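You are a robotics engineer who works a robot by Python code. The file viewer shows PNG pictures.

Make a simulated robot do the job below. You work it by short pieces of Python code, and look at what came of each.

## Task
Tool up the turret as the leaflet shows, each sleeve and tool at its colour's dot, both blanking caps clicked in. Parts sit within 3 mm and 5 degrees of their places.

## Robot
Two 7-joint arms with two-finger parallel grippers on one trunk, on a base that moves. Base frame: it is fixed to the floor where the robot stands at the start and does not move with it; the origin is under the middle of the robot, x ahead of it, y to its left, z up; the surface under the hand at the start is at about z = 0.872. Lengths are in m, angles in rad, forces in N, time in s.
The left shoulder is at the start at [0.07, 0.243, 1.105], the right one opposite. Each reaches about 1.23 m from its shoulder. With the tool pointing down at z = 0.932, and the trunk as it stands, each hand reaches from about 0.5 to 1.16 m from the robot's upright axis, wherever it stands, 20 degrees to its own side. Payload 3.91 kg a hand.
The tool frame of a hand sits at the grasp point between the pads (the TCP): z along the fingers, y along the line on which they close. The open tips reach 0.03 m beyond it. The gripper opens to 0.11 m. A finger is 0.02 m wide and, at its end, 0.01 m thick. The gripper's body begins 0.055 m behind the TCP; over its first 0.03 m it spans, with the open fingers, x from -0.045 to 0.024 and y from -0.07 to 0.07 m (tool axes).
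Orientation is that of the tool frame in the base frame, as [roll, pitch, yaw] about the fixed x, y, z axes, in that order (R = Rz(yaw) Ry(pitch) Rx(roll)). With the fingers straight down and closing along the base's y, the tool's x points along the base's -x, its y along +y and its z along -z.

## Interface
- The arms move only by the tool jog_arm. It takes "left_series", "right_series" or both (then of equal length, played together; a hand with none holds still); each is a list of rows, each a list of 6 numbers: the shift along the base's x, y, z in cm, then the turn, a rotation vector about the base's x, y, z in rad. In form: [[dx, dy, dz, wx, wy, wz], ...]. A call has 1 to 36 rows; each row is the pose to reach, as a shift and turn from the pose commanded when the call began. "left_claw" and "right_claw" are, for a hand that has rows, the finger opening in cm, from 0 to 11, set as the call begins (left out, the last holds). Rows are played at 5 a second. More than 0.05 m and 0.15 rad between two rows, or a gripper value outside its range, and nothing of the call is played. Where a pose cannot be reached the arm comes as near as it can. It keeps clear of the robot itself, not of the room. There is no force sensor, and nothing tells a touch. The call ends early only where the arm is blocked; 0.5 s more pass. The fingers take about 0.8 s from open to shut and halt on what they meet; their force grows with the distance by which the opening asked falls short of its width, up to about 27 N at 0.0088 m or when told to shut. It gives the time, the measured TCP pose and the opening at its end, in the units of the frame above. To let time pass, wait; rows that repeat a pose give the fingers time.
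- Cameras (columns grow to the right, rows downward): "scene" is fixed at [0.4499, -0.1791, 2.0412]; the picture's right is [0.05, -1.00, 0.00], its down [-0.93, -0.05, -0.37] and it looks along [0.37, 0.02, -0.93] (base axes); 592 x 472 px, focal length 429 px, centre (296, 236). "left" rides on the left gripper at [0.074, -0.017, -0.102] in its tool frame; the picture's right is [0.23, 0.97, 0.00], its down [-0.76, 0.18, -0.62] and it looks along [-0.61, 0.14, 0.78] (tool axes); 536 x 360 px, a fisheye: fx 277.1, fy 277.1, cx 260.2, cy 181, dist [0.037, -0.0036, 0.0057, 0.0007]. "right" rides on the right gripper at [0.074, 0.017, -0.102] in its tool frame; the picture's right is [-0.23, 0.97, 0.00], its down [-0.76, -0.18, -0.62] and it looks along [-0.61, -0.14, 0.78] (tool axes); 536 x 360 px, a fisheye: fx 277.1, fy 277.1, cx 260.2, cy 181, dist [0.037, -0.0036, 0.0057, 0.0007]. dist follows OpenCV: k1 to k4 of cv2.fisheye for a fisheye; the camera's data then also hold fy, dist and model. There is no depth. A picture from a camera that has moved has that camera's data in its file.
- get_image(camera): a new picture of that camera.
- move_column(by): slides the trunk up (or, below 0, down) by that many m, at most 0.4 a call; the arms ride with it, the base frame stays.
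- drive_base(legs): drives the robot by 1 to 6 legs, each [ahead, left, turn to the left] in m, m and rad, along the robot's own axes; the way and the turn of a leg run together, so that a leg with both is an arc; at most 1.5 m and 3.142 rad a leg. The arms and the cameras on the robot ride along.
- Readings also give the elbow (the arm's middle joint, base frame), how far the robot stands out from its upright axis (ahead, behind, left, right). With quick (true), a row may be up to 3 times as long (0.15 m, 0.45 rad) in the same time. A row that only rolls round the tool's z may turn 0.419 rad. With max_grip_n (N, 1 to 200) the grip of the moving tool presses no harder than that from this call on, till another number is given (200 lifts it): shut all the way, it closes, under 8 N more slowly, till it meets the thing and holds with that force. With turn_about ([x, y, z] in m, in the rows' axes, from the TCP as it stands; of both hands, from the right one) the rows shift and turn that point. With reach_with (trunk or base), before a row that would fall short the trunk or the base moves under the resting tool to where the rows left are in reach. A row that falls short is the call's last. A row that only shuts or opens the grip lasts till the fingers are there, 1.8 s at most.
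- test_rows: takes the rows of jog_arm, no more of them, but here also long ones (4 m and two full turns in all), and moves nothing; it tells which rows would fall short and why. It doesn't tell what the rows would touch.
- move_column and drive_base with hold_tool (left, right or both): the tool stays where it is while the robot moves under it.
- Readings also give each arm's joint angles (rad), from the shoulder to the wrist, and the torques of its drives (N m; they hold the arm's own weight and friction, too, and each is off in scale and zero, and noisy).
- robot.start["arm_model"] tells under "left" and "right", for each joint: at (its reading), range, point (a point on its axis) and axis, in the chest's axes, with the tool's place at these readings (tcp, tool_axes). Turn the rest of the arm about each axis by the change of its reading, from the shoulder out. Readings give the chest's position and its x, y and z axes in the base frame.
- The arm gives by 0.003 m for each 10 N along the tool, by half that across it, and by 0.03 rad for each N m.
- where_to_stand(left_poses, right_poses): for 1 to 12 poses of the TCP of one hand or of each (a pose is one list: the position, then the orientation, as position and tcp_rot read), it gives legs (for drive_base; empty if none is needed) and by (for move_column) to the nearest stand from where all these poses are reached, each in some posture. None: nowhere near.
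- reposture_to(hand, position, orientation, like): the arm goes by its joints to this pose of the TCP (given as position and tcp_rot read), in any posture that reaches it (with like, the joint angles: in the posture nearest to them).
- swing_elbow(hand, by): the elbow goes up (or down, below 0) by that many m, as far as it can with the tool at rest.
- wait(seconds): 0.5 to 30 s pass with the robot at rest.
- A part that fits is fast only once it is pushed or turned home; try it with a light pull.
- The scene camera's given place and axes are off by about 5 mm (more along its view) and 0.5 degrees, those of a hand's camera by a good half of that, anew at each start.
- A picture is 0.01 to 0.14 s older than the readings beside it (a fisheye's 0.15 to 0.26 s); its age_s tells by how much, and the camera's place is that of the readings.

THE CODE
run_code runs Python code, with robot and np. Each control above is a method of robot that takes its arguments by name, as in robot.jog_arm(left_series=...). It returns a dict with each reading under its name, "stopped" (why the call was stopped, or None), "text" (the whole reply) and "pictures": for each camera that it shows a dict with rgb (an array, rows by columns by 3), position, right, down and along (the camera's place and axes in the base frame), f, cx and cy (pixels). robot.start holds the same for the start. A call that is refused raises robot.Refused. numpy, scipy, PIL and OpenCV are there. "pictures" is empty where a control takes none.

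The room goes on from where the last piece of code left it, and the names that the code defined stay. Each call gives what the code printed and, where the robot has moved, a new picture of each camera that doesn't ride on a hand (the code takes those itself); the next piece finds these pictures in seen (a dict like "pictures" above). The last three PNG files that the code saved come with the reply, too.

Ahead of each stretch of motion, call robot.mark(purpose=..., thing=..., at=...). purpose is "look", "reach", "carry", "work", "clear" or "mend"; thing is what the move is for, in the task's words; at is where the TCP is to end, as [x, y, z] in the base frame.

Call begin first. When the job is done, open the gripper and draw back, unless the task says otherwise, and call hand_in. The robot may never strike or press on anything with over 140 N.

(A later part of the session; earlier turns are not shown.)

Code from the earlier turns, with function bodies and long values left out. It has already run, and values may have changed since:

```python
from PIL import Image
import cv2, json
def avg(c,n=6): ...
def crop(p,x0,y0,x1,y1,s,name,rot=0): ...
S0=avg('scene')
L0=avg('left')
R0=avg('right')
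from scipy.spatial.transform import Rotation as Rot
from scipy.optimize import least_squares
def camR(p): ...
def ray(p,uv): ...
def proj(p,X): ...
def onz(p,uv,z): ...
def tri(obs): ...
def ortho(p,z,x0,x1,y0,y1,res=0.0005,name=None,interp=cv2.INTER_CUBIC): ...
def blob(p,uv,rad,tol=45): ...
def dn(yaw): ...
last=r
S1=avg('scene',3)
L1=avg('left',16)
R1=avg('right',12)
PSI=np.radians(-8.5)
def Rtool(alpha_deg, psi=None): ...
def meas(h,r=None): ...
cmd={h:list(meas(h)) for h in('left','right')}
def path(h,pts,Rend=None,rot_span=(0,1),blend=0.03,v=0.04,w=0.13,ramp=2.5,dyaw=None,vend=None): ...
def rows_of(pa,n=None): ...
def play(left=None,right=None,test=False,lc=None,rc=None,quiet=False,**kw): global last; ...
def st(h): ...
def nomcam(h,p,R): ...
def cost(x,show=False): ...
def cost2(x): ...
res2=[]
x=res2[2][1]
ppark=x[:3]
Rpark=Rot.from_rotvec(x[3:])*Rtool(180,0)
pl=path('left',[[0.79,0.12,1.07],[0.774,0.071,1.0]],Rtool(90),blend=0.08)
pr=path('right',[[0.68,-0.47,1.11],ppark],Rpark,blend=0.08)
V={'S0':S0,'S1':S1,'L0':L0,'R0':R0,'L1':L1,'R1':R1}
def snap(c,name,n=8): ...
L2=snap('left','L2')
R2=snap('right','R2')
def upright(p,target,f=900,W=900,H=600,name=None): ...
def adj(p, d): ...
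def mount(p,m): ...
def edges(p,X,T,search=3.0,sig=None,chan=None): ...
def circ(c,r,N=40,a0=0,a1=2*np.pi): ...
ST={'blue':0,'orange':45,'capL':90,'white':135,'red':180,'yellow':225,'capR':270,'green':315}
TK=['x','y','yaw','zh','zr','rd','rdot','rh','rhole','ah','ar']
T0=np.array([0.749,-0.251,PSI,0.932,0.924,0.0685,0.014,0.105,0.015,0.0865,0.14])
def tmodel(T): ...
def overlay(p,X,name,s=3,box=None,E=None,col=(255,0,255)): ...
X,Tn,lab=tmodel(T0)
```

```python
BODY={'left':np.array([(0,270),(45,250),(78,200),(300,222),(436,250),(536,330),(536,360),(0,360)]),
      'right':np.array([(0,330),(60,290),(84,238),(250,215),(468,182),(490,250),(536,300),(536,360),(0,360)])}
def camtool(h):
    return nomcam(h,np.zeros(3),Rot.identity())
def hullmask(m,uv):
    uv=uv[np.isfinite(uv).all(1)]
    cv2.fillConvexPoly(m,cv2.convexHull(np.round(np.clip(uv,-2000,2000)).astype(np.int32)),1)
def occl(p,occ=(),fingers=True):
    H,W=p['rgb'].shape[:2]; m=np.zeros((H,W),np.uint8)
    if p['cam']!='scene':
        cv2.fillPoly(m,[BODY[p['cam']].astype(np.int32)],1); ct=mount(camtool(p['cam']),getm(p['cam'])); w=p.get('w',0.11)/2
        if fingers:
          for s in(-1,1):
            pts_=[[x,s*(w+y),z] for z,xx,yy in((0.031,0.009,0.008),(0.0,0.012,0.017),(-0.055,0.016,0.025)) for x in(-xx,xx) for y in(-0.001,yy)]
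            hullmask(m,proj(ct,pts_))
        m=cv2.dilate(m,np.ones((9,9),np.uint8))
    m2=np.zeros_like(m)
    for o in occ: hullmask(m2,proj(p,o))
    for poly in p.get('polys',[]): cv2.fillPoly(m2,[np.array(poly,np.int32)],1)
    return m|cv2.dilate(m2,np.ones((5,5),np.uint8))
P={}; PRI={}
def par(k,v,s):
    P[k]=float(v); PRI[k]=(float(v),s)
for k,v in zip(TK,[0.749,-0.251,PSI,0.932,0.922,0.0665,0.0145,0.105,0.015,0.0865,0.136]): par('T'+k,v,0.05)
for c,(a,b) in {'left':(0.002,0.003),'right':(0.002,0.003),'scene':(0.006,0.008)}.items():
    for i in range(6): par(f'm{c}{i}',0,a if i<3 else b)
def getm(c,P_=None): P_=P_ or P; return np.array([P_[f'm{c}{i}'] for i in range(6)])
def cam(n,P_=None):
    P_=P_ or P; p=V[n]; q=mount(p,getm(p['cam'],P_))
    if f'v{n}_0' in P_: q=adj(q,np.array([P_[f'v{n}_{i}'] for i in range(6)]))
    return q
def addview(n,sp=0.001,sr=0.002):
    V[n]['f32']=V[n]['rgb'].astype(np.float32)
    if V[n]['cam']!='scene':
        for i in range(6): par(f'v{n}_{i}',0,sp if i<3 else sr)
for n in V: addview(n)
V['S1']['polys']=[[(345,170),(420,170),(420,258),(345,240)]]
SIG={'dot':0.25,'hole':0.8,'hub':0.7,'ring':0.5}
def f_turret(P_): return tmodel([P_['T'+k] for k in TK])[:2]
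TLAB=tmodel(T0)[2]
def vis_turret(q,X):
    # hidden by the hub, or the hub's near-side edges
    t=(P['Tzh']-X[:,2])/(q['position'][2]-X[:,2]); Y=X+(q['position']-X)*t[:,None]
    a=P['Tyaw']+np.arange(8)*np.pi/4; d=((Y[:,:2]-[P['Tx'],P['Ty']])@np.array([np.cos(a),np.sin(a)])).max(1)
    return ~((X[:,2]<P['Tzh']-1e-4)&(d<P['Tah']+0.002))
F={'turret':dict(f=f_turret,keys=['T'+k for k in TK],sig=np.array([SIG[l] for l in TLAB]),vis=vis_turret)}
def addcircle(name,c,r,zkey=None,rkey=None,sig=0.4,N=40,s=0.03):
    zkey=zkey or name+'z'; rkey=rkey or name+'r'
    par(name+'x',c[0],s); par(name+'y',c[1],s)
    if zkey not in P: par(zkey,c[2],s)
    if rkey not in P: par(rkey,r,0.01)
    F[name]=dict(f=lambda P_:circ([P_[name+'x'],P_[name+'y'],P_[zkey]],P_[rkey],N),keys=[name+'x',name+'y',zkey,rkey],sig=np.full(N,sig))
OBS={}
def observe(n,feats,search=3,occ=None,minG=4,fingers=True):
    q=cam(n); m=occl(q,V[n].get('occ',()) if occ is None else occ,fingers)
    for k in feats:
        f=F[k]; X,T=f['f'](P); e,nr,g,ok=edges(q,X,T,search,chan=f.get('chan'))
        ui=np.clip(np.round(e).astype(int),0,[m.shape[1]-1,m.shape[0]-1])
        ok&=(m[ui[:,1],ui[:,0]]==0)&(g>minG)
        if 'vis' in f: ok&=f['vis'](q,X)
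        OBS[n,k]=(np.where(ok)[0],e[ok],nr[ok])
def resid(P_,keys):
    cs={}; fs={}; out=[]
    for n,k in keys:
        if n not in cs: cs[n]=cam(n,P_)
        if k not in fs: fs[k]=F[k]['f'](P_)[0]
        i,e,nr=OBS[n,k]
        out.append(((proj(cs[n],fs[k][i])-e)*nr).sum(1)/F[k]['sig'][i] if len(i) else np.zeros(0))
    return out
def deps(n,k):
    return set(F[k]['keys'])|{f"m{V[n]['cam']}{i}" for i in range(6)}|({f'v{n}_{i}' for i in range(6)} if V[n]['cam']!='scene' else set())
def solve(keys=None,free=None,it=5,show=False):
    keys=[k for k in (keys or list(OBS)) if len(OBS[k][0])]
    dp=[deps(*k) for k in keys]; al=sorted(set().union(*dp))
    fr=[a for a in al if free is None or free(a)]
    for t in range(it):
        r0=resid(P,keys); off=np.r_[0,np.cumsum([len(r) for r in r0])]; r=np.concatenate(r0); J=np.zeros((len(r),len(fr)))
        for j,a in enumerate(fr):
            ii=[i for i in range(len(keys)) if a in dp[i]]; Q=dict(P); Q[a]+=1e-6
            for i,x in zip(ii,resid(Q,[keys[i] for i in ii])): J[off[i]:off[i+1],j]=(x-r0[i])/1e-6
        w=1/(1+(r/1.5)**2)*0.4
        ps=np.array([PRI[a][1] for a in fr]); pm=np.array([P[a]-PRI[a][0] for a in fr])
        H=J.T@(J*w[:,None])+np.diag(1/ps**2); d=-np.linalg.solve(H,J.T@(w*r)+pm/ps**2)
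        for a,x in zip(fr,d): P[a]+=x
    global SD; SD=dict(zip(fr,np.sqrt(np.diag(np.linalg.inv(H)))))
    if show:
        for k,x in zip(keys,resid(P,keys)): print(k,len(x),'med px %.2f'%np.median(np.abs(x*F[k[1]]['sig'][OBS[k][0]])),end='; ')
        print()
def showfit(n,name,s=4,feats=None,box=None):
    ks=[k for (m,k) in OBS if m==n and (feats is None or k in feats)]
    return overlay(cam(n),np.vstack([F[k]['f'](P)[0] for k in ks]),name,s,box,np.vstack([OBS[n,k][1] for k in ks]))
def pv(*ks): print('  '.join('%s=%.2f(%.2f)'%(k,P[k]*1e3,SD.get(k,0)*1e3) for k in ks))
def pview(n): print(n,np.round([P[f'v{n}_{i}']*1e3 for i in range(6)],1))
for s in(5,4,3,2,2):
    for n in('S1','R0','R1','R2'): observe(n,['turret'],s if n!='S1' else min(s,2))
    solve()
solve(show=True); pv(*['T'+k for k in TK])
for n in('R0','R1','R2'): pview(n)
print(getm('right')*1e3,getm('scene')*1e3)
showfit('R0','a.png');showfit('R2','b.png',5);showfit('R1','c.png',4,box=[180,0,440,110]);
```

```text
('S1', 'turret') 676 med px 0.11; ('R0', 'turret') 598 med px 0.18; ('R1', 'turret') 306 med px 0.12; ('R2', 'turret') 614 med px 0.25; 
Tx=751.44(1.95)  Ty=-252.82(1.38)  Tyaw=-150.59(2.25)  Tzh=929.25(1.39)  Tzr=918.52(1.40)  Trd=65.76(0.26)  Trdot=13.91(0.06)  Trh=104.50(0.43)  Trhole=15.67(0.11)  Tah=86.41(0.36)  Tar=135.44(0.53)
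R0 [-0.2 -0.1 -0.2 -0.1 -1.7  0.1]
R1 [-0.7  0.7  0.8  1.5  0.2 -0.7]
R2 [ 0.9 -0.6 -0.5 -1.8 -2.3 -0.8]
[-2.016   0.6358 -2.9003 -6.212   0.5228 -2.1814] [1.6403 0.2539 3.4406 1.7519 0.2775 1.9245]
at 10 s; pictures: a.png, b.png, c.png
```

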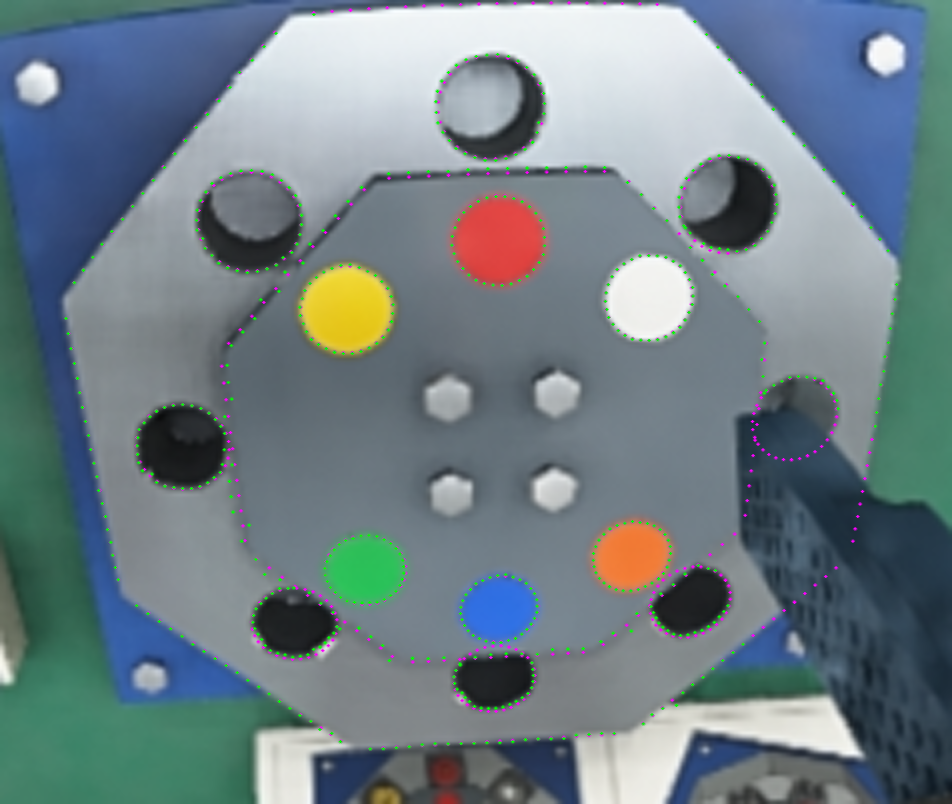

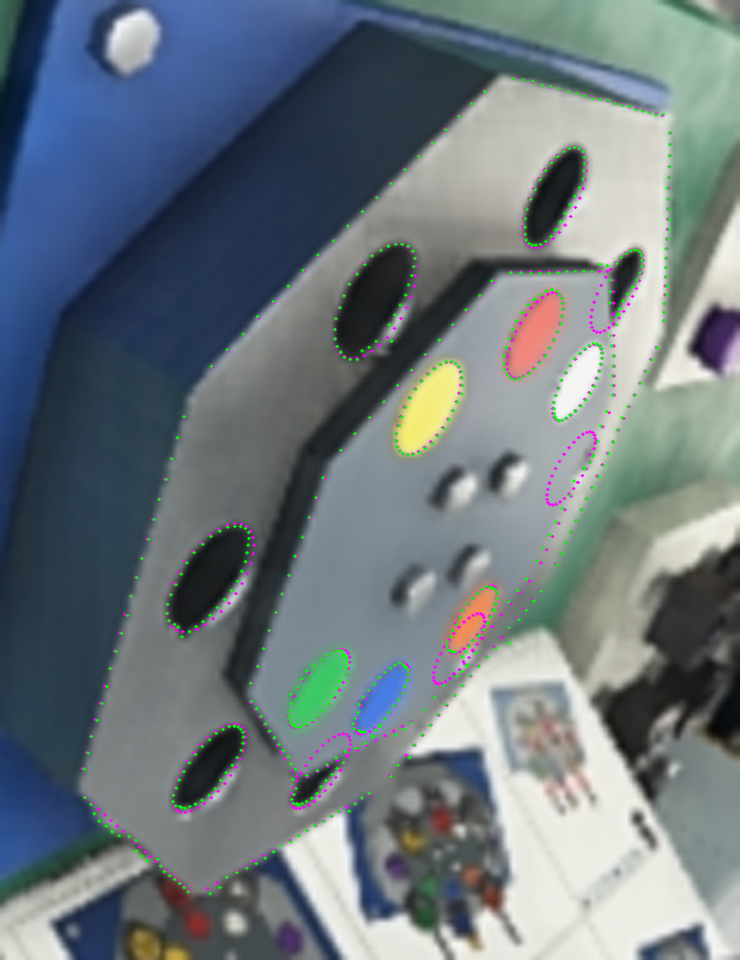

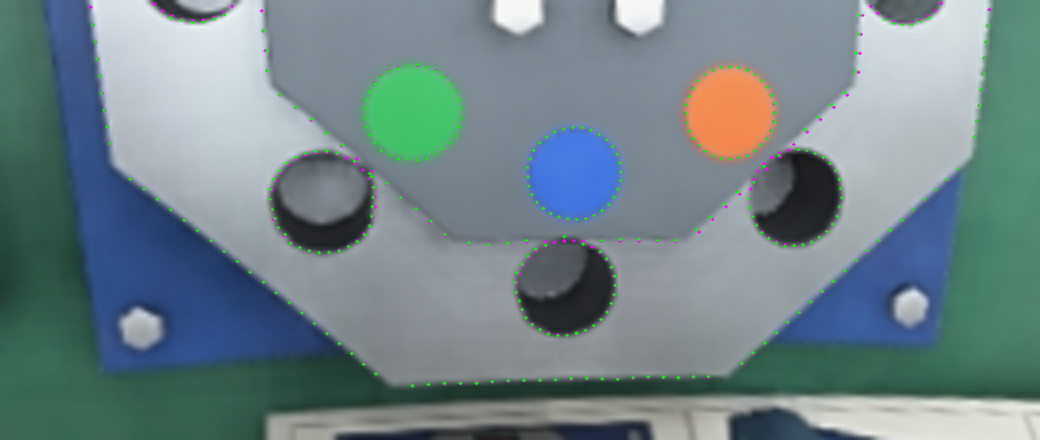

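```python
def polyfeat(Q,z,n=14,frac=0.85):
    X=[];T=[]
    for a,b in zip(Q,np.roll(Q,-1,0)):
        L=np.linalg.norm(b-a); k=n if L>0.015 else 3; s=0.5+np.linspace(-.5,.5,k)*(frac if L>0.015 else 0.4)
        X.append(np.c_[a+(b-a)*s[:,None],np.full(k,z)]); T.append(np.tile(np.r_[(b-a)/L,0],(k,1)))
    return np.vstack(X),np.vstack(T)
def r2(a): return np.array([[np.cos(a),-np.sin(a)],[np.sin(a),np.cos(a)]])
def addrect(name,c,hx,hy,yaw,sig=0.5):
    for k,v in zip(('x','y','z','hx','hy','yaw'),(*c,hx,hy,yaw)): par(name+k,v,0.05)
    def f(P_):
        Q=np.array([[1,1],[-1,1],[-1,-1],[1,-1]])*[P_[name+'hx'],P_[name+'hy']]@r2(P_[name+'yaw']).T+[P_[name+'x'],P_[name+'y']]
        return polyfeat(Q,P_[name+'z'],20,0.92)
    F[name]=dict(f=f,keys=[name+k for k in('x','y','z','hx','hy','yaw')],sig=np.full(80,sig))
# point-wise first estimate of the left camera's mount
S=cam('S1')
pobs={'capA':{'S1':(212.3,277.5),'L0':(49.3,57),'L2':(262,92.5),'R0':(487.5,85.5)},
      'capB':{'S1':(205.8,300.3),'L0':(51,13),'L2':(181.3,77.5),'R0':(496.5,46.7)},
      'red':{'S1':(189,272.3),'L0':(79.3,67.7),'L2':(281,16)},
      'orange':{'S1':(143.3,263.8),'L0':(164.8,90.3)},'yellow':{'S1':(134.5,285.5),'L0':(177.8,45)},
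      'green':{'S1':(166.5,267.5),'L0':(119.5,79.2)},'white':{'S1':(158.5,289.2),'L0':(128.7,34)},'blue':{'S1':(182,294.2),'L0':(83.5,23.2)},
      'c1':{'S1':(228.6,270.8),'L0':(36.5,69.5),'L2':(287,128.5),'R0':(461.5,99)},'c2':{'S1':(217.3,315.3),'L2':(150,104),'R0':(476,22)},
      'c3':{'S1':(137,253.6),'L0':(191.5,111.5),'L1':(241.5,18)},'c4':{'S1':(122.5,296.5),'L0':(217.5,25.5)}}
def f(m):
    Q=dict(P); Q.update({f'mleft{i}':m[i] for i in range(6)})
    return np.r_[np.concatenate([np.ravel(tri([(cam(n,Q),np.array(uv)) for n,uv in o.items()])[1]) for o in pobs.values()])/0.7,m/np.r_[[0.002]*3,[0.003]*3]]
def tri(obs):
    A=np.zeros((3,3)); b=np.zeros(3)
    for p,uv in obs:
        d=ray(p,uv)[0]; M=np.eye(3)-np.outer(d,d); A+=M; b+=M@p['position']
    X=np.linalg.solve(A,b)
    return X,[proj(p,X)[0]-uv for p,uv in obs]
o=least_squares(f,np.zeros(6),x_scale=1e-3); print(o.x*1e3)
P.update({f'mleft{i}':o.x[i] for i in range(6)})
PT={}
for k,ob in pobs.items():
    PT[k],e=tri([(cam(n),np.array(uv)) for n,uv in ob.items()]); print(k,PT[k],np.round(e,1).tolist())
```

```text
[ 2.1924 -2.4378 -0.3732  3.5962 -0.799   6.2258]
capA [0.774  0.0705 0.8869] [[-0.5, -0.2], [-0.7, -0.1], [-0.4, -0.6], [-0.8, 0.0]]
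capB [0.7081 0.0798 0.8873] [[-0.4, 0.1], [-0.1, -0.4], [-0.1, 0.4], [-0.5, 0.6]]
red [0.7829 0.1332 0.8972] [[-0.1, -0.2], [0.0, -0.6], [0.3, 0.3]]
orange [0.8013 0.2641 0.8968] [[-0.0, -0.2], [0.0, -0.5]]
yellow [0.7376 0.2763 0.8978] [[0.0, -0.1], [0.0, -0.2]]
green [0.7938 0.1976 0.8971] [[-0.0, -0.3], [0.0, -0.6]]
white [0.7309 0.2094 0.8967] [[0.0, -0.1], [0.0, -0.3]]
blue [0.7199 0.1428 0.8984] [[0.0, -0.2], [0.1, -0.3]]
c1 [0.801  0.0297 0.8715] [[-0.4, -0.5], [0.1, -0.2], [-0.3, 0.9], [-0.4, -0.5]]
c2 [0.6716 0.0474 0.8695] [[-0.6, 0.3], [0.5, 1.0], [-0.4, 0.3]]
c3 [0.8396 0.2986 0.8692] [[0.0, -0.3], [-0.5, -0.6], [0.7, 0.1]]
c4 [0.7118 0.3173 0.8642] [[-0.1, 0.3], [-0.2, 0.7]]
at 10 s; pictures: none, as the robot has not moved
```

```python
COL=['orange','green','red','yellow','white','blue']
for k in('capA','capB'): addcircle(k,[*PT[k][:2],0.887],0.0165,'capz','capr')
for k in COL: addcircle('s'+k,[*PT[k][:2],0.897],0.0165,'sz','sr')
c=np.mean([PT[k] for k in('c1','c2','c3','c4')],0); addrect('rackS',[c[0],c[1],0.87],0.065,0.136,PSI)
small=['capA','capB']+['s'+k for k in COL]+['rackS']
for s in(3,2,1.5,1.5):
    for n in('S1','L0','L2','R0'): observe(n,small,s if n!='S1' else min(s,1.5))
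    observe('L1',['rackS'],s)
    solve(it=3)
pv(*['T'+k for k in TK]); pv('capAx','capAy','capBx','capBy','capz','capr','sz','sr'); pv(*F['rackS']['keys'])
for n in('R0','R1','R2','L0','L1','L2'): pview(n)
print(getm('left')*1e3,getm('right')*1e3,getm('scene')*1e3)
showfit('L2','a.png',6,box=[140,0,340,140]);showfit('L0','b.png',5,box=[20,0,230,125])
upright(cam('R2'),[0.745,0.10,0.88],4500,1200,600,'c.png');
```

```text
Tx=753.05(1.04)  Ty=-252.19(0.97)  Tyaw=-151.32(1.71)  Tzh=928.35(1.15)  Tzr=917.60(1.15)  Trd=65.95(0.17)  Trdot=13.95(0.05)  Trh=104.80(0.29)  Trhole=15.71(0.10)  Tah=86.66(0.25)  Tar=135.83(0.35)
capAx=773.94(0.90)  capAy=70.07(0.80)  capBx=708.56(0.86)  capBy=79.34(0.79)  capz=895.79(1.30)  capr=17.50(0.08)  sz=903.64(1.31)  sr=16.80(0.06)
rackSx=755.67(0.88)  rackSy=173.06(0.82)  rackSz=875.66(1.34)  rackShx=65.27(0.20)  rackShy=135.53(0.36)  rackSyaw=-145.06(2.41)
R0 [-0.1  0.6 -0.3 -0.2 -1.9 -0.1]
R1 [-0.3  0.9  0.9  1.8 -0.2 -0.7]
R2 [ 0.9 -1.  -1.2 -2.2 -2.2 -0.8]
L0 [-0.2 -0.5  0.2  0.1  0.3 -1.8]
L1 [-0.8  0.2 -0.1  0.4  1.2 -0.1]
L2 [ 0.4 -0.   0.5 -1.6 -1.   0.1]
[ 1.3245 -1.3369 -4.025  -0.8374  0.3175  5.3579] [-1.6065  1.0533 -2.3977 -7.1269 -0.0371 -1.7418] [ 3.8254 -1.2983  0.8781  1.8841 -2.2606  2.8095]
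at 10 s; pictures: a.png, b.png, c.png
```

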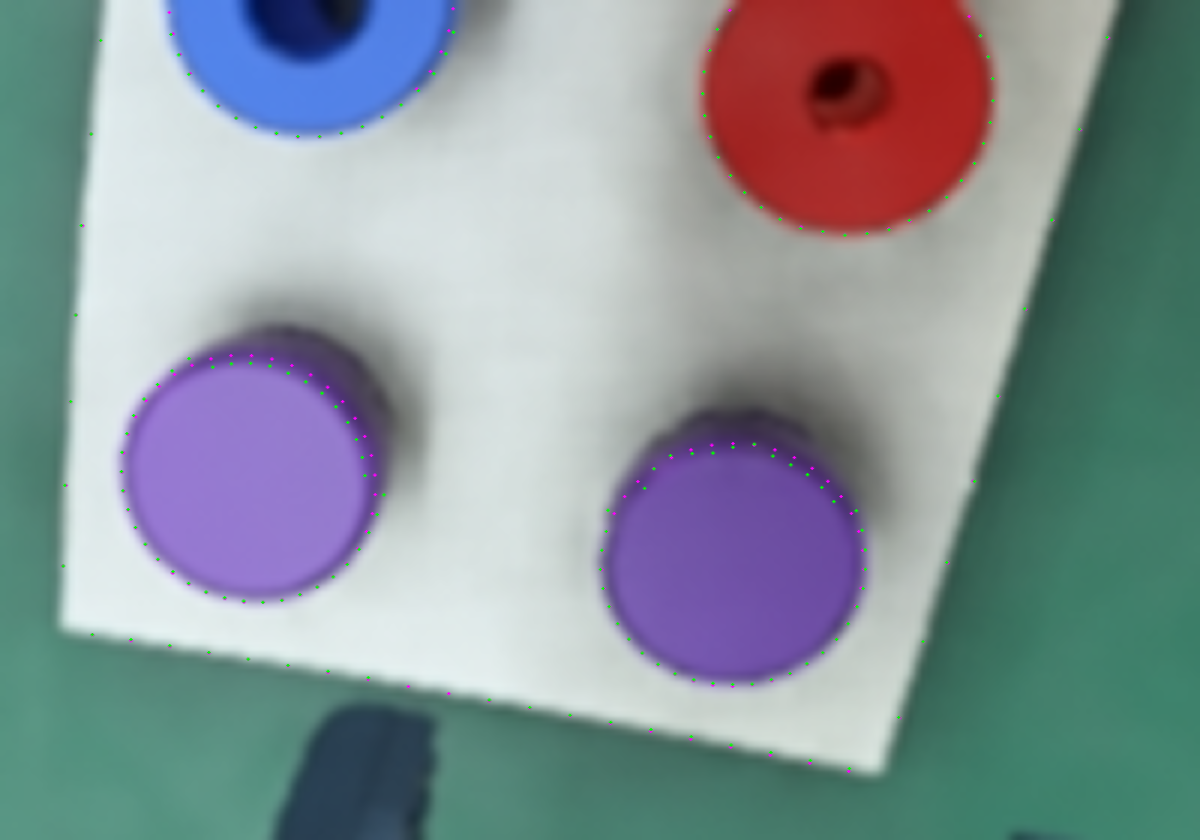

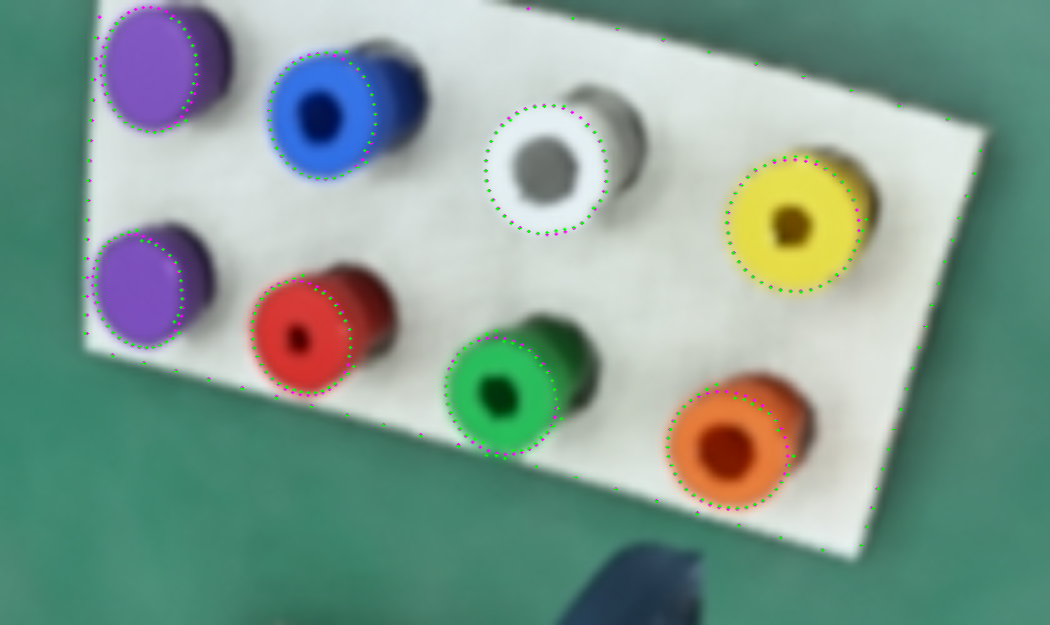

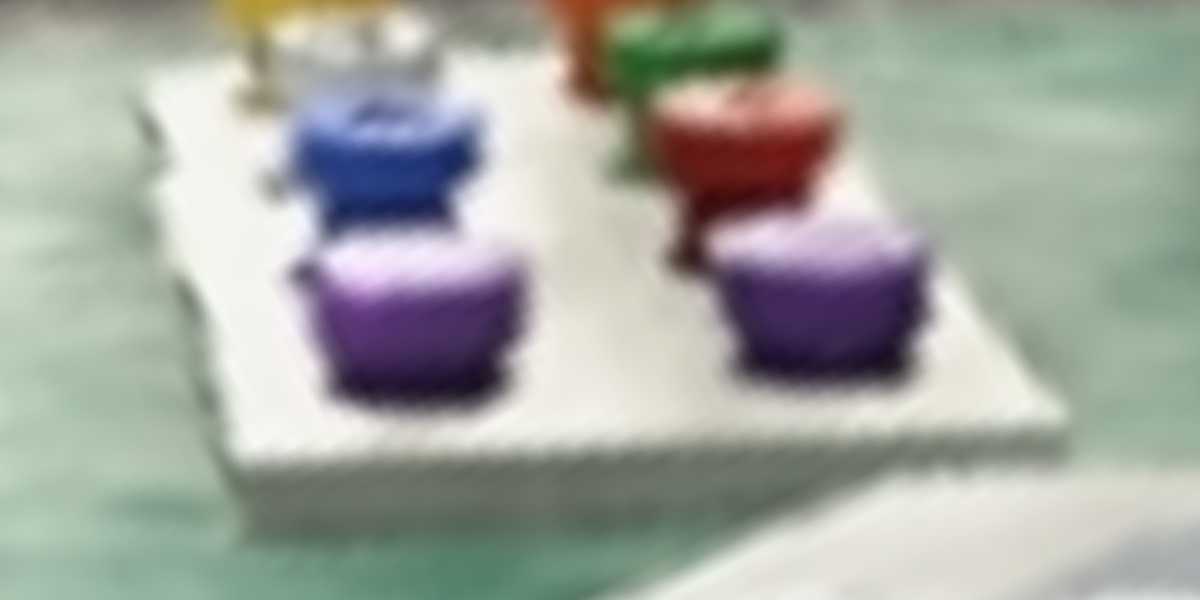

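```python
for s in(2.5,1.5,1.5):
    for n in('S1','L0','L2','R0'): observe(n,small,1.5)
    observe('R2',['rackS','capA','capB','sred','sblue'],s)
    observe('L1',['rackS'],s)
    solve(it=3)
pv(*['T'+k for k in TK]); pv('capAx','capAy','capBx','capBy','capz','capr','sz','sr'); pv(*F['rackS']['keys'])
for n in('R0','R1','R2','L0','L1','L2'): pview(n)
print(getm('left')*1e3,getm('right')*1e3,getm('scene')*1e3)
showfit('R2','a.png',14,box=[315,42,385,108])
def tipmodel(w):
    X=[]
    for s in(-1,1):
        for x in np.linspace(-0.01,0.01,5): X.append([x,s*w/2,0.03])
        for z in np.linspace(0.025,-0.03,12): X+= [[0.01,s*w/2,z],[-0.01,s*w/2,z]]
        for y in(0.005,0.01): X.append([0.01,s*(w/2+y),0.03])
    return np.array(X)
def toolcam(n):
    q=mount(camtool(V[n]['cam']),getm(V[n]['cam'])); q['rgb']=V[n]['rgb']; q['f32']=V[n]['f32']; q['cam']=V[n]['cam']; q['w']=V[n].get('w',0.11); return q
overlay(toolcam('L2'),tipmodel(0.0522),'b.png',5,box=[140,100,390,255]); overlay(toolcam('L1'),tipmodel(0.11),'c.png',3,box=[60,90,440,260]);
```

```text
Tx=753.26(0.99)  Ty=-252.28(0.92)  Tyaw=-150.83(1.66)  Tzh=928.36(1.09)  Tzr=917.62(1.09)  Trd=65.95(0.16)  Trdot=13.95(0.04)  Trh=104.81(0.28)  Trhole=15.71(0.10)  Tah=86.66(0.24)  Tar=135.83(0.32)
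capAx=773.86(0.89)  capAy=70.12(0.79)  capBx=708.53(0.85)  capBy=79.35(0.78)  capz=895.63(1.16)  capr=17.51(0.08)  sz=903.47(1.16)  sr=16.80(0.06)
rackSx=755.69(0.88)  rackSy=173.02(0.82)  rackSz=875.16(1.19)  rackShx=65.32(0.19)  rackShy=135.56(0.34)  rackSyaw=-145.05(2.27)
R0 [-0.   0.5 -0.2 -0.4 -1.7  0.4]
R1 [-0.2  0.9  0.9  1.9 -0.2 -0.6]
R2 [ 0.8 -1.  -1.2 -2.1 -2.  -1.4]
L0 [-0.2 -0.5  0.2  0.1  0.4 -1.7]
L1 [-0.7  0.2 -0.1  0.3  1.1 -0.1]
L2 [ 0.3 -0.1  0.4 -1.5 -1.1  0.1]
[ 1.1924 -1.3591 -3.9025 -0.5768  0.6615  5.5128] [-1.6007  1.0991 -2.3151 -7.5069 -0.0611 -1.9953] [ 3.6431 -2.0102  0.8217  1.4081 -2.1075  2.1787]
at 10 s; pictures: a.png, b.png, c.png
```

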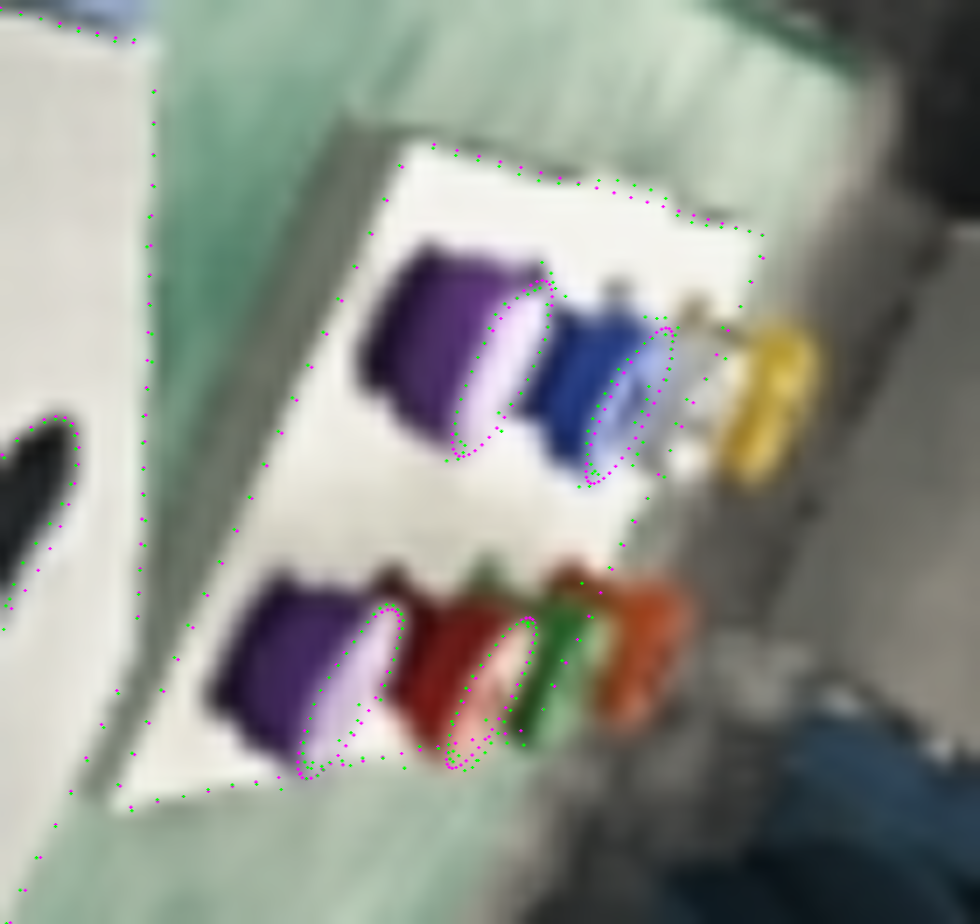

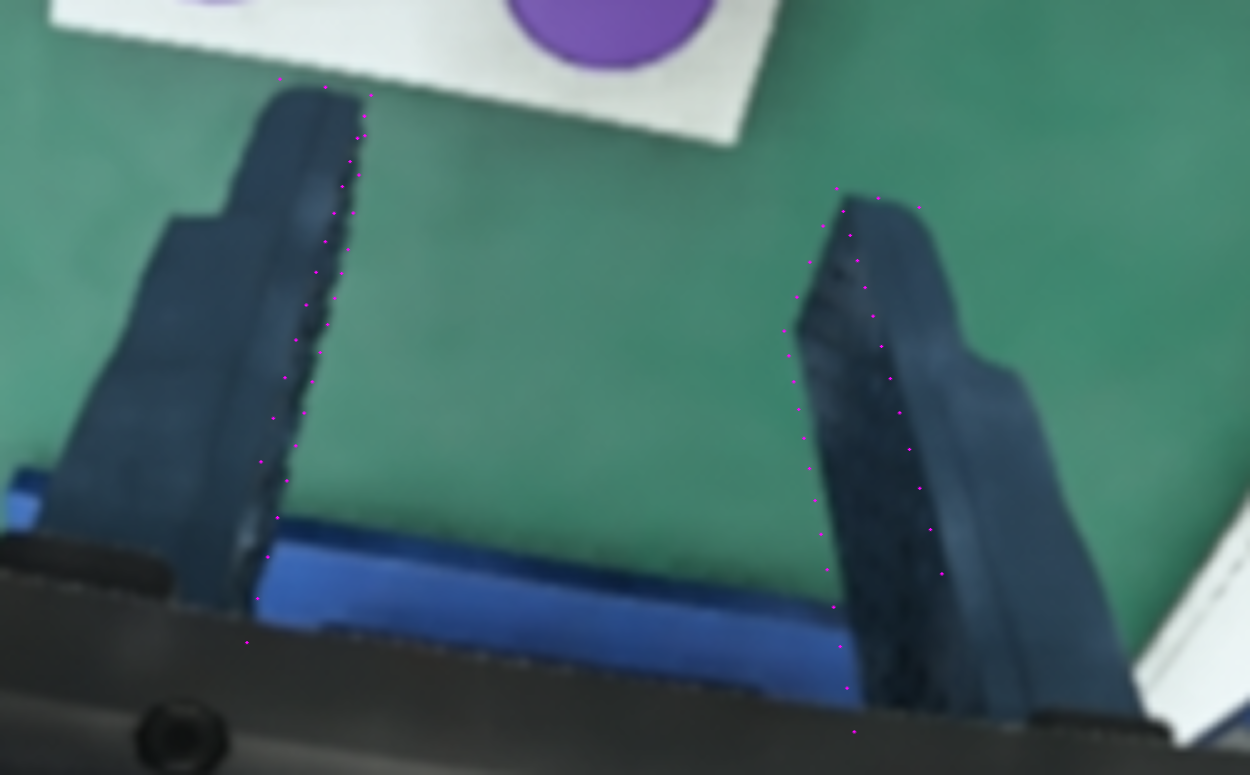

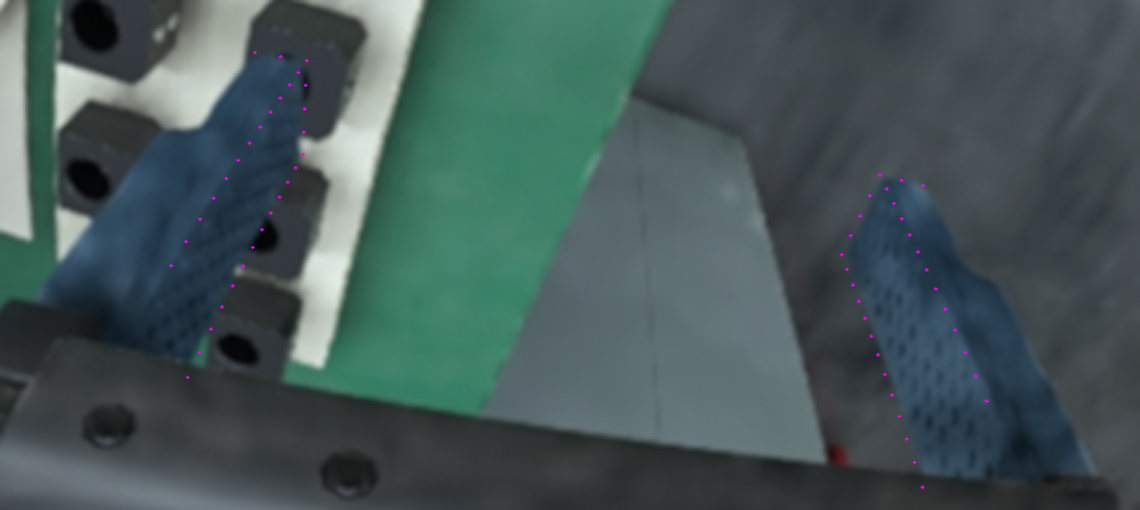

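```python
for n,r_ in(('L0',robot.start),('R0',robot.start)):
    V[n]['tcp'],V[n]['R']=meas(V[n]['cam'],r_)
V['L1']['tcp'],V['L1']['R']=np.array([0.8791,0.3276,1.1401]),Rot.from_euler('xyz',[-3.141,-0.003,-3.136])
V['R1']['tcp'],V['R1']['R']=np.array([0.8211,-0.3371,1.1517]),Rot.from_euler('xyz',[-3.141,-0.004,-3.136])
NOM={}
def renom(show=False):
    ps=[];Ms=[]
    for n,p in V.items():
        if 'tcp' not in p: continue
        a=p['R'].inv().apply(p['position']-p['tcp']); M=p['R'].inv().as_matrix()@camR(p)
        if p['cam']=='left': a=a*[1,-1,1]; M=np.diag([1,-1,1])@M@np.diag([-1,1,1])
        ps.append(a);Ms.append(M)
    Rm=Rot.from_matrix(Ms).mean(); 
    if show: print(np.array(ps)*1e3,(Rot.from_matrix(Ms)*Rm.inv()).as_rotvec()*1e3,Rm.as_matrix().T)
    NOM['right']=(np.array([0.074,0.017,-0.102]),Rm.as_matrix())
    NOM['left']=(np.array([0.074,-0.017,-0.102]),np.diag([1,-1,1])@Rm.as_matrix()@np.diag([-1,1,1]))
renom(True)
def nomcam(h,p,R):
    M=R.as_matrix(); q={k:(L0 if h=='left' else R0)[k] for k in('f','fy','cx','cy','dist','model')}
    q['position']=p+M@NOM[h][0]; q['right'],q['down'],q['along']=(M@NOM[h][1]).T; return q
def tcp_of(n,P_=None):
    q=cam(n,P_); ct=mount(camtool(V[n]['cam']),getm(V[n]['cam'],P_))
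    M=camR(q)@camR(ct).T
    return q['position']-M@ct['position'],Rot.from_matrix(M)
def aim(h,n,p,R):
    # commanded pose that brings the hand, as measured in view n, to (p,R)
    pt,Rt=tcp_of(n); c=V[n]['cmd']
    return np.array(p)+(c[0]-pt),R*Rt.inv()*c[1]
print(tcp_of('L2')[0],V['L2']['tcp'],V['L2']['cmd'][0])
p,R=aim('left','L2',[P['capAx'],P['capAy'],0.938],Rtool(90))
play(path('left',[p],R,v=0.025))
snap('left','L3'); addview('L3')
for s in(4,2,1.5):
    observe('L3',['capA','capB','rackS'],s); solve(it=3)
pv('capAx','capAy','capBx','capBy','capz','capr','sz','sr','rackSz'); pview('L3'); print(getm('left')*1e3)
print(tcp_of('L3')[0],(tcp_of('L3')[1]*Rtool(90).inv()).as_rotvec()*1e3)
showfit('L3','a.png',5,box=[110,20,390,230]);
```

```text
[[  73.417    15.9952 -103.6629]
 [  74.1944   17.1044 -102.1417]
 [  73.4043   16.9524 -102.7702]
 [  75.0112   17.8568 -102.4114]
 [  73.9331   17.7626 -103.6242]
 [  74.4678   21.2073 -102.6248]] [[-0.8065 -1.522  -0.657 ]
 [ 0.3603  0.8622  0.7047]
 [ 0.4617 -0.1256  0.423 ]
 [ 0.579   0.4144  0.3836]
 [-0.4747  0.3727 -1.8138]
 [-0.1198 -0.0016  0.9596]] [[-0.2269  0.9739  0.0004]
 [-0.7613 -0.1771 -0.6238]
 [-0.6074 -0.1419  0.7816]]
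[0.7707 0.0704 1.003 ] [0.7712 0.0706 1.0009] [0.774 0.071 1.   ]
left t 11.0 pos [0.774  0.07   0.9372] err mm [-3.1 -0.7  2.2] rot mrad [3.4 1.9 3.4] w 0.0522 
   q [1.501, 0.78, -1.438, 2.138, 1.569, -1.667, -0.368] tau [31.99, 0.16, 15.24, -0.72, 0.11, 0.33, 0.09] chest z 1.1057
capAx=773.79(0.79)  capAy=70.24(0.71)  capBx=708.24(0.75)  capBy=79.55(0.70)  capz=895.11(1.14)  capr=17.44(0.07)  sz=902.91(1.14)  sr=16.82(0.06)  rackSz=874.58(1.17)
L3 [ 0.5  0.   1.8 -0.4  0.2  0.6]
[ 1.7043 -0.9469 -4.6168 -0.4505  0.8316  5.3053]
[0.7748 0.0701 0.9402] [2.4214 1.285  1.9344]
at 11 s; pictures: scene, a.png
```

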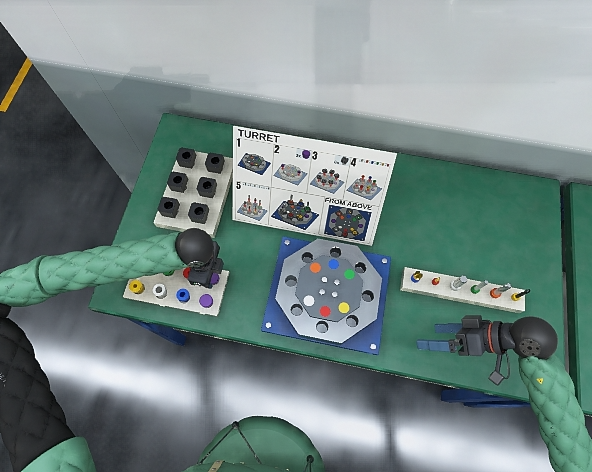

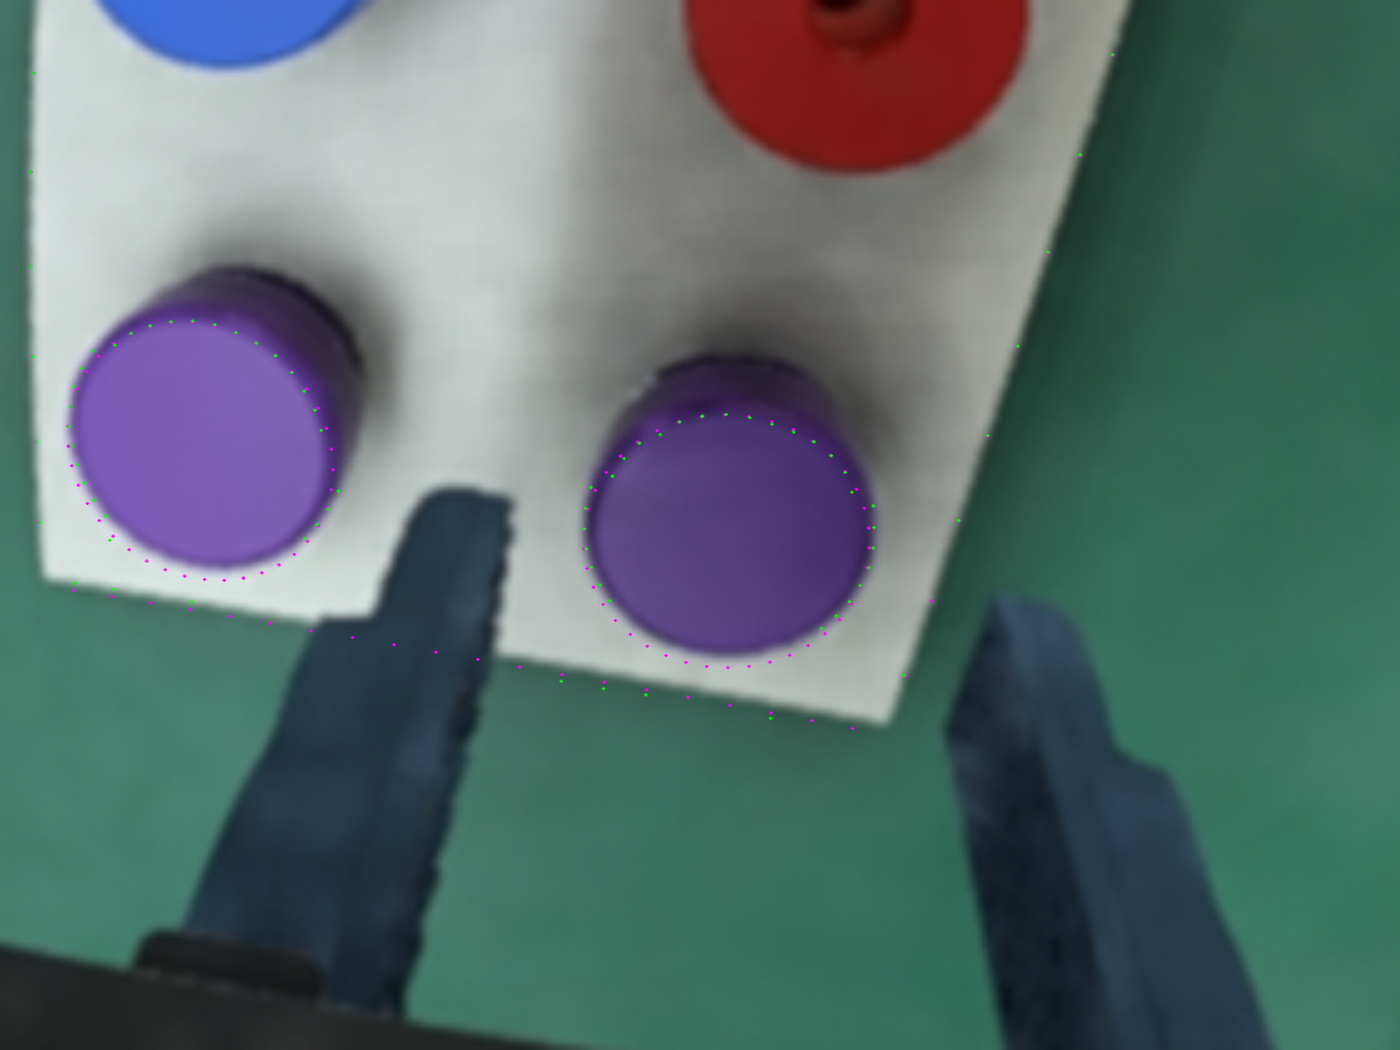

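```python
def addchamf(name,c,zkey,rkey,ch=0.001,N=48,sig=0.3,s=0.03):
    if name+'x' not in P: par(name+'x',c[0],s); par(name+'y',c[1],s)
    def f(P_):
        A,B=circ([P_[name+'x'],P_[name+'y'],P_[zkey]-ch],P_[rkey],N); C,D=circ([P_[name+'x'],P_[name+'y'],P_[zkey]],P_[rkey]-ch,N)
        return np.r_[A,C],np.r_[B,D]
    def vis(q,X):
        c=np.array([P[name+'x'],P[name+'y']]); n=X[:,:2]-c; n/=np.linalg.norm(n,axis=1)[:,None]
        d=q['position']-X; d/=np.linalg.norm(d,axis=1)[:,None]; fc=(n*d[:,:2]).sum(1)
        first=np.arange(len(X))<N
        return np.where(first,(fc<0.02)&(fc>-d[:,2]),(fc>0.22)|(fc<=-d[:,2]))
    F[name]=dict(f=f,keys=[name+'x',name+'y',zkey,rkey],sig=np.r_[np.full(N,sig),np.full(N,sig*3)],vis=vis)
for k in('capA','capB'): addchamf(k,None,'capz','capr')
for k in COL: addchamf('s'+k,None,'sz','sr',ch=0.0008)
for n in V:
    if V[n]['cam']!='scene':
        for i in range(6): PRI[f'v{n}_{i}']=(0,0.0008 if i<3 else 0.0012)
for s in(4,3,1.5,1.5):
    for n in('S1','L0','L2','R0'): observe(n,small,1.5)
    observe('R2',['rackS','capA','capB','sred','sblue'],1.5)
    observe('L3',['capA','capB','rackS','sred','sblue'],s,minG=8); solve(it=3)
pv('capAx','capAy','capBx','capBy','capz','capr','sz','sr','rackSz','Tzr'); 
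for n in('R0','R1','R2','L0','L1','L2','L3'): pview(n)
print(getm('left')*1e3)
print(tcp_of('L3')[0],(tcp_of('L3')[1]*Rtool(90).inv()).as_rotvec()*1e3, tcp_of('L2')[0])
showfit('L3','a.png',5,box=[110,0,390,210]);
```

```text
capAx=774.36(0.67)  capAy=70.95(0.58)  capBx=708.84(0.63)  capBy=80.30(0.57)  capz=895.52(1.03)  capr=17.75(0.06)  sz=903.43(1.03)  sr=16.91(0.06)  rackSz=874.61(1.04)  Tzr=917.82(0.95)
R0 [ 0.1  0.4 -0.3  0.2 -0.6  0. ]
R1 [-0.2  1.   0.8  1.3 -0.1 -0.5]
R2 [ 0.6 -1.  -1.1 -1.7 -1.2 -0.7]
L0 [-0.3 -0.4 -0.   0.3  0.3 -0.4]
L1 [-0.5  0.3 -0.1  0.3  0.4 -0. ]
L2 [-0.2  0.3 -1.   0.2 -0.4 -0.1]
L3 [ 0.4 -0.5  1.6 -1.   0.2 -0. ]
[ 1.9843 -0.7882 -5.1003 -1.5685  1.8696  6.422 ]
[0.7747 0.0695 0.9401] [1.846  1.3141 1.3613] [0.7701 0.071  1.0015]
at 11 s; pictures: a.png
```

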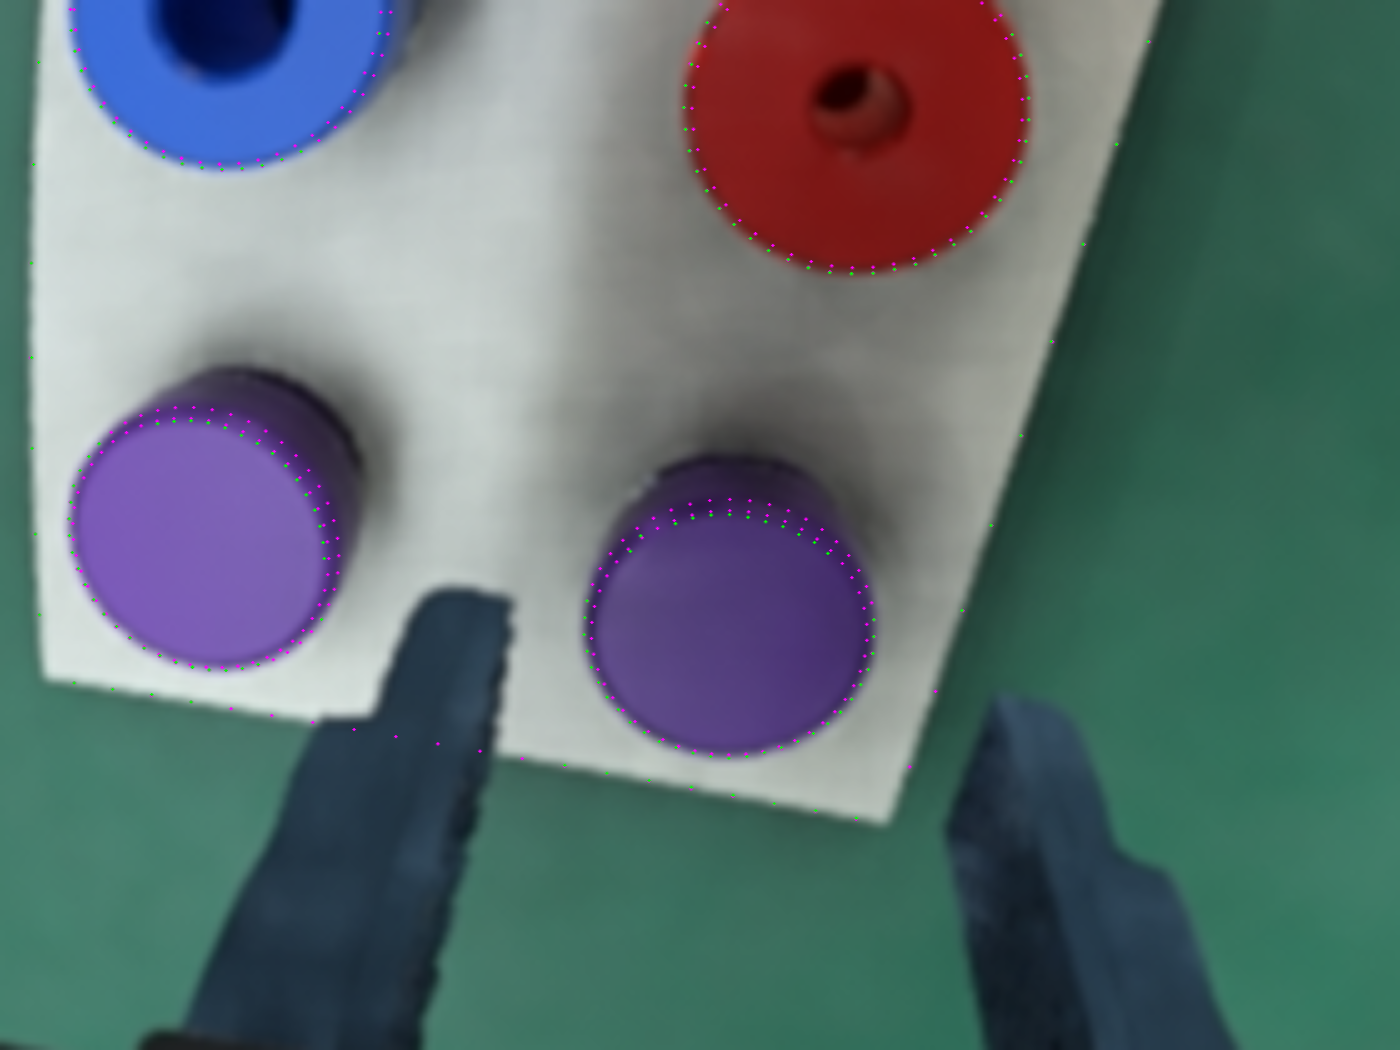

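```python
def quickpose(n,feats):
    addview(n,0.003,0.0012)
    for s in(4,2,1.5):
        observe(n,feats,s,minG=8); solve([(n,k) for k in feats],free=lambda a:a.startswith(f'v{n}_'),it=3)
    print(n,'given',V[n]['position'],'age',V[n]['age_s'],'fit tcp',tcp_of(n)[0])
fe=['capA','capB','rackS','sred','sblue']
print('L3 given',V['L3']['position'])
snap('left','L3b'); quickpose('L3b',fe)
last=robot.wait(seconds=0.5); st('left'); st('right')
snap('left','L3c'); quickpose('L3c',fe)
```

```text
L3 given [0.7684 0.1455 1.0406]
L3b given [0.7684 0.1455 1.0406] age 0.222 fit tcp [0.7747 0.0695 0.9401]
left t 11.5 pos [0.7741 0.0697 0.9376] err mm [-3.  -1.   2.6] rot mrad [3.4 1.9 3.4] w 0.0522 
   q [1.501, 0.78, -1.438, 2.138, 1.569, -1.667, -0.368] tau [31.2, 1.36, 15.88, -3.36, 0.17, -0.1, 0.24] chest z 1.1057
right t 11.5 pos [ 0.6205 -0.5     1.0401] err mm [-2.7  1.4  1.5] rot mrad [ 0.4  1.  -4.4] w 0.11 
   q [2.683, 1.916, -2.344, 2.236, -0.881, 1.449, -2.993] tau [18.34, -27.14, 19.24, 1.6, 0.66, -0.31, 0.41] chest z 1.1057
L3c given [0.7685 0.1452 1.0409] age 0.198 fit tcp [0.7738 0.0704 0.9372]
at 12 s; pictures: scene
```

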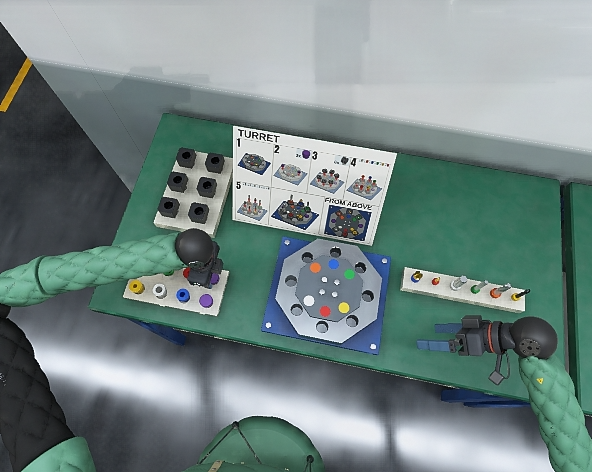

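```python
del V['L3b']
for k in list(OBS):
    if k[0]=='L3b': del OBS[k]
def setpri(n,sp,sr):
    for i in range(6): PRI[f'v{n}_{i}']=(0,sp if i<3 else sr)
for n in('L2','L3','R2'): setpri(n,0.003,0.006)
for n in('L1','R1'): setpri(n,0.0015,0.002)
setpri('L3c',0.0006,0.0012)
snap('right','R3'); addview('R3',0.0006,0.0012)
for s in(3,2,1.5):
    observe('R3',['turret'],s); solve([('R3','turret')],free=lambda a:a.startswith('vR3'),it=3)
for s in(1.5,1.5):
    observe('R3',['turret','rackS','capA','capB','sred','sblue'],s); observe('L3c',fe,s,minG=8); solve(it=3)
def report():
    pv(*['T'+k for k in TK]); print('mL',getm('left')*1e3,'mR',getm('right')*1e3)
report(); pv('capAx','capAy','capBx','capBy','capz','capr','sz','sr','rackSz')
for n in('R0','R1','R2','R3','L0','L1','L2','L3','L3c'): pview(n)
print(tcp_of('L3c')[0],(tcp_of('L3c')[1]*Rtool(90).inv()).as_rotvec()*1e3)
q=cam('L3c'); im,u=upright(q,[P['capBx'],P['capBy'],0.888],4000,1100,1100)
Xs=np.vstack([circ([P['capBx'],P['capBy'],P['capz']-d],P['capr'],60)[0] for d in(0.001,0.012)]+[circ([P['capBx'],P['capBy'],P['rackSz']],0.015,60)[0]])
overlay(u,Xs,'a.png',1,box=[0,0,1100,1100])
im,u=upright(cam('R3'),[0.745,0.10,0.88],6500,1200,600)
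Xs=np.vstack([circ([P[k+'x'],P[k+'y'],P['capz']-d],P['capr'],60)[0] for d in(0.001,0.012) for k in('capB',)]+[circ([P['capBx'],P['capBy'],P['rackSz']],0.015,60)[0]])
overlay(u,Xs,'b.png',1,box=[0,0,1200,600])
overlay(toolcam('L3c'),tipmodel(0.0522),'c.png',5,box=[140,100,390,255]);
```

```text
Tx=753.09(0.84)  Ty=-251.98(0.77)  Tyaw=-150.71(1.46)  Tzh=928.72(0.91)  Tzr=917.96(0.91)  Trd=65.93(0.14)  Trdot=13.95(0.04)  Trh=104.82(0.25)  Trhole=15.58(0.09)  Tah=86.57(0.21)  Tar=135.81(0.29)
mL [ 1.116  -2.1304 -4.1072 -2.4011  1.2193  5.7855] mR [-1.2404  1.4027 -2.294  -7.6893 -0.678  -2.7338]
capAx=773.99(0.72)  capAy=70.70(0.61)  capBx=708.63(0.68)  capBy=80.05(0.60)  capz=895.87(0.97)  capr=17.66(0.06)  sz=903.72(0.97)  sr=16.84(0.05)  rackSz=874.91(0.98)
R0 [-0.1  0.6  0.   0.3 -0.7  0.1]
R1 [-0.7  1.3  1.2  1.7 -0.  -0.8]
R2 [ 0.6 -0.7 -1.5 -1.3 -2.3 -0.7]
R3 [ 0.4 -0.3 -0.3 -1.2 -0.8 -0.6]
L0 [-0.4 -0.4  0.3  0.1  0.4 -0.5]
L1 [-1.1  0.5 -0.1  0.3  0.7 -0.1]
L2 [-0.1 -0.2  0.2 -0.5 -3.2 -0.3]
L3 [ 1.2 -1.   3.  -2.2  0.5 -0.1]
L3c [ 0.1  0.  -0.1 -0.8 -0.3 -0.1]
[0.7745 0.0697 0.9387] [1.8385 0.4477 0.7854]
at 12 s; pictures: a.png, b.png, c.png
```

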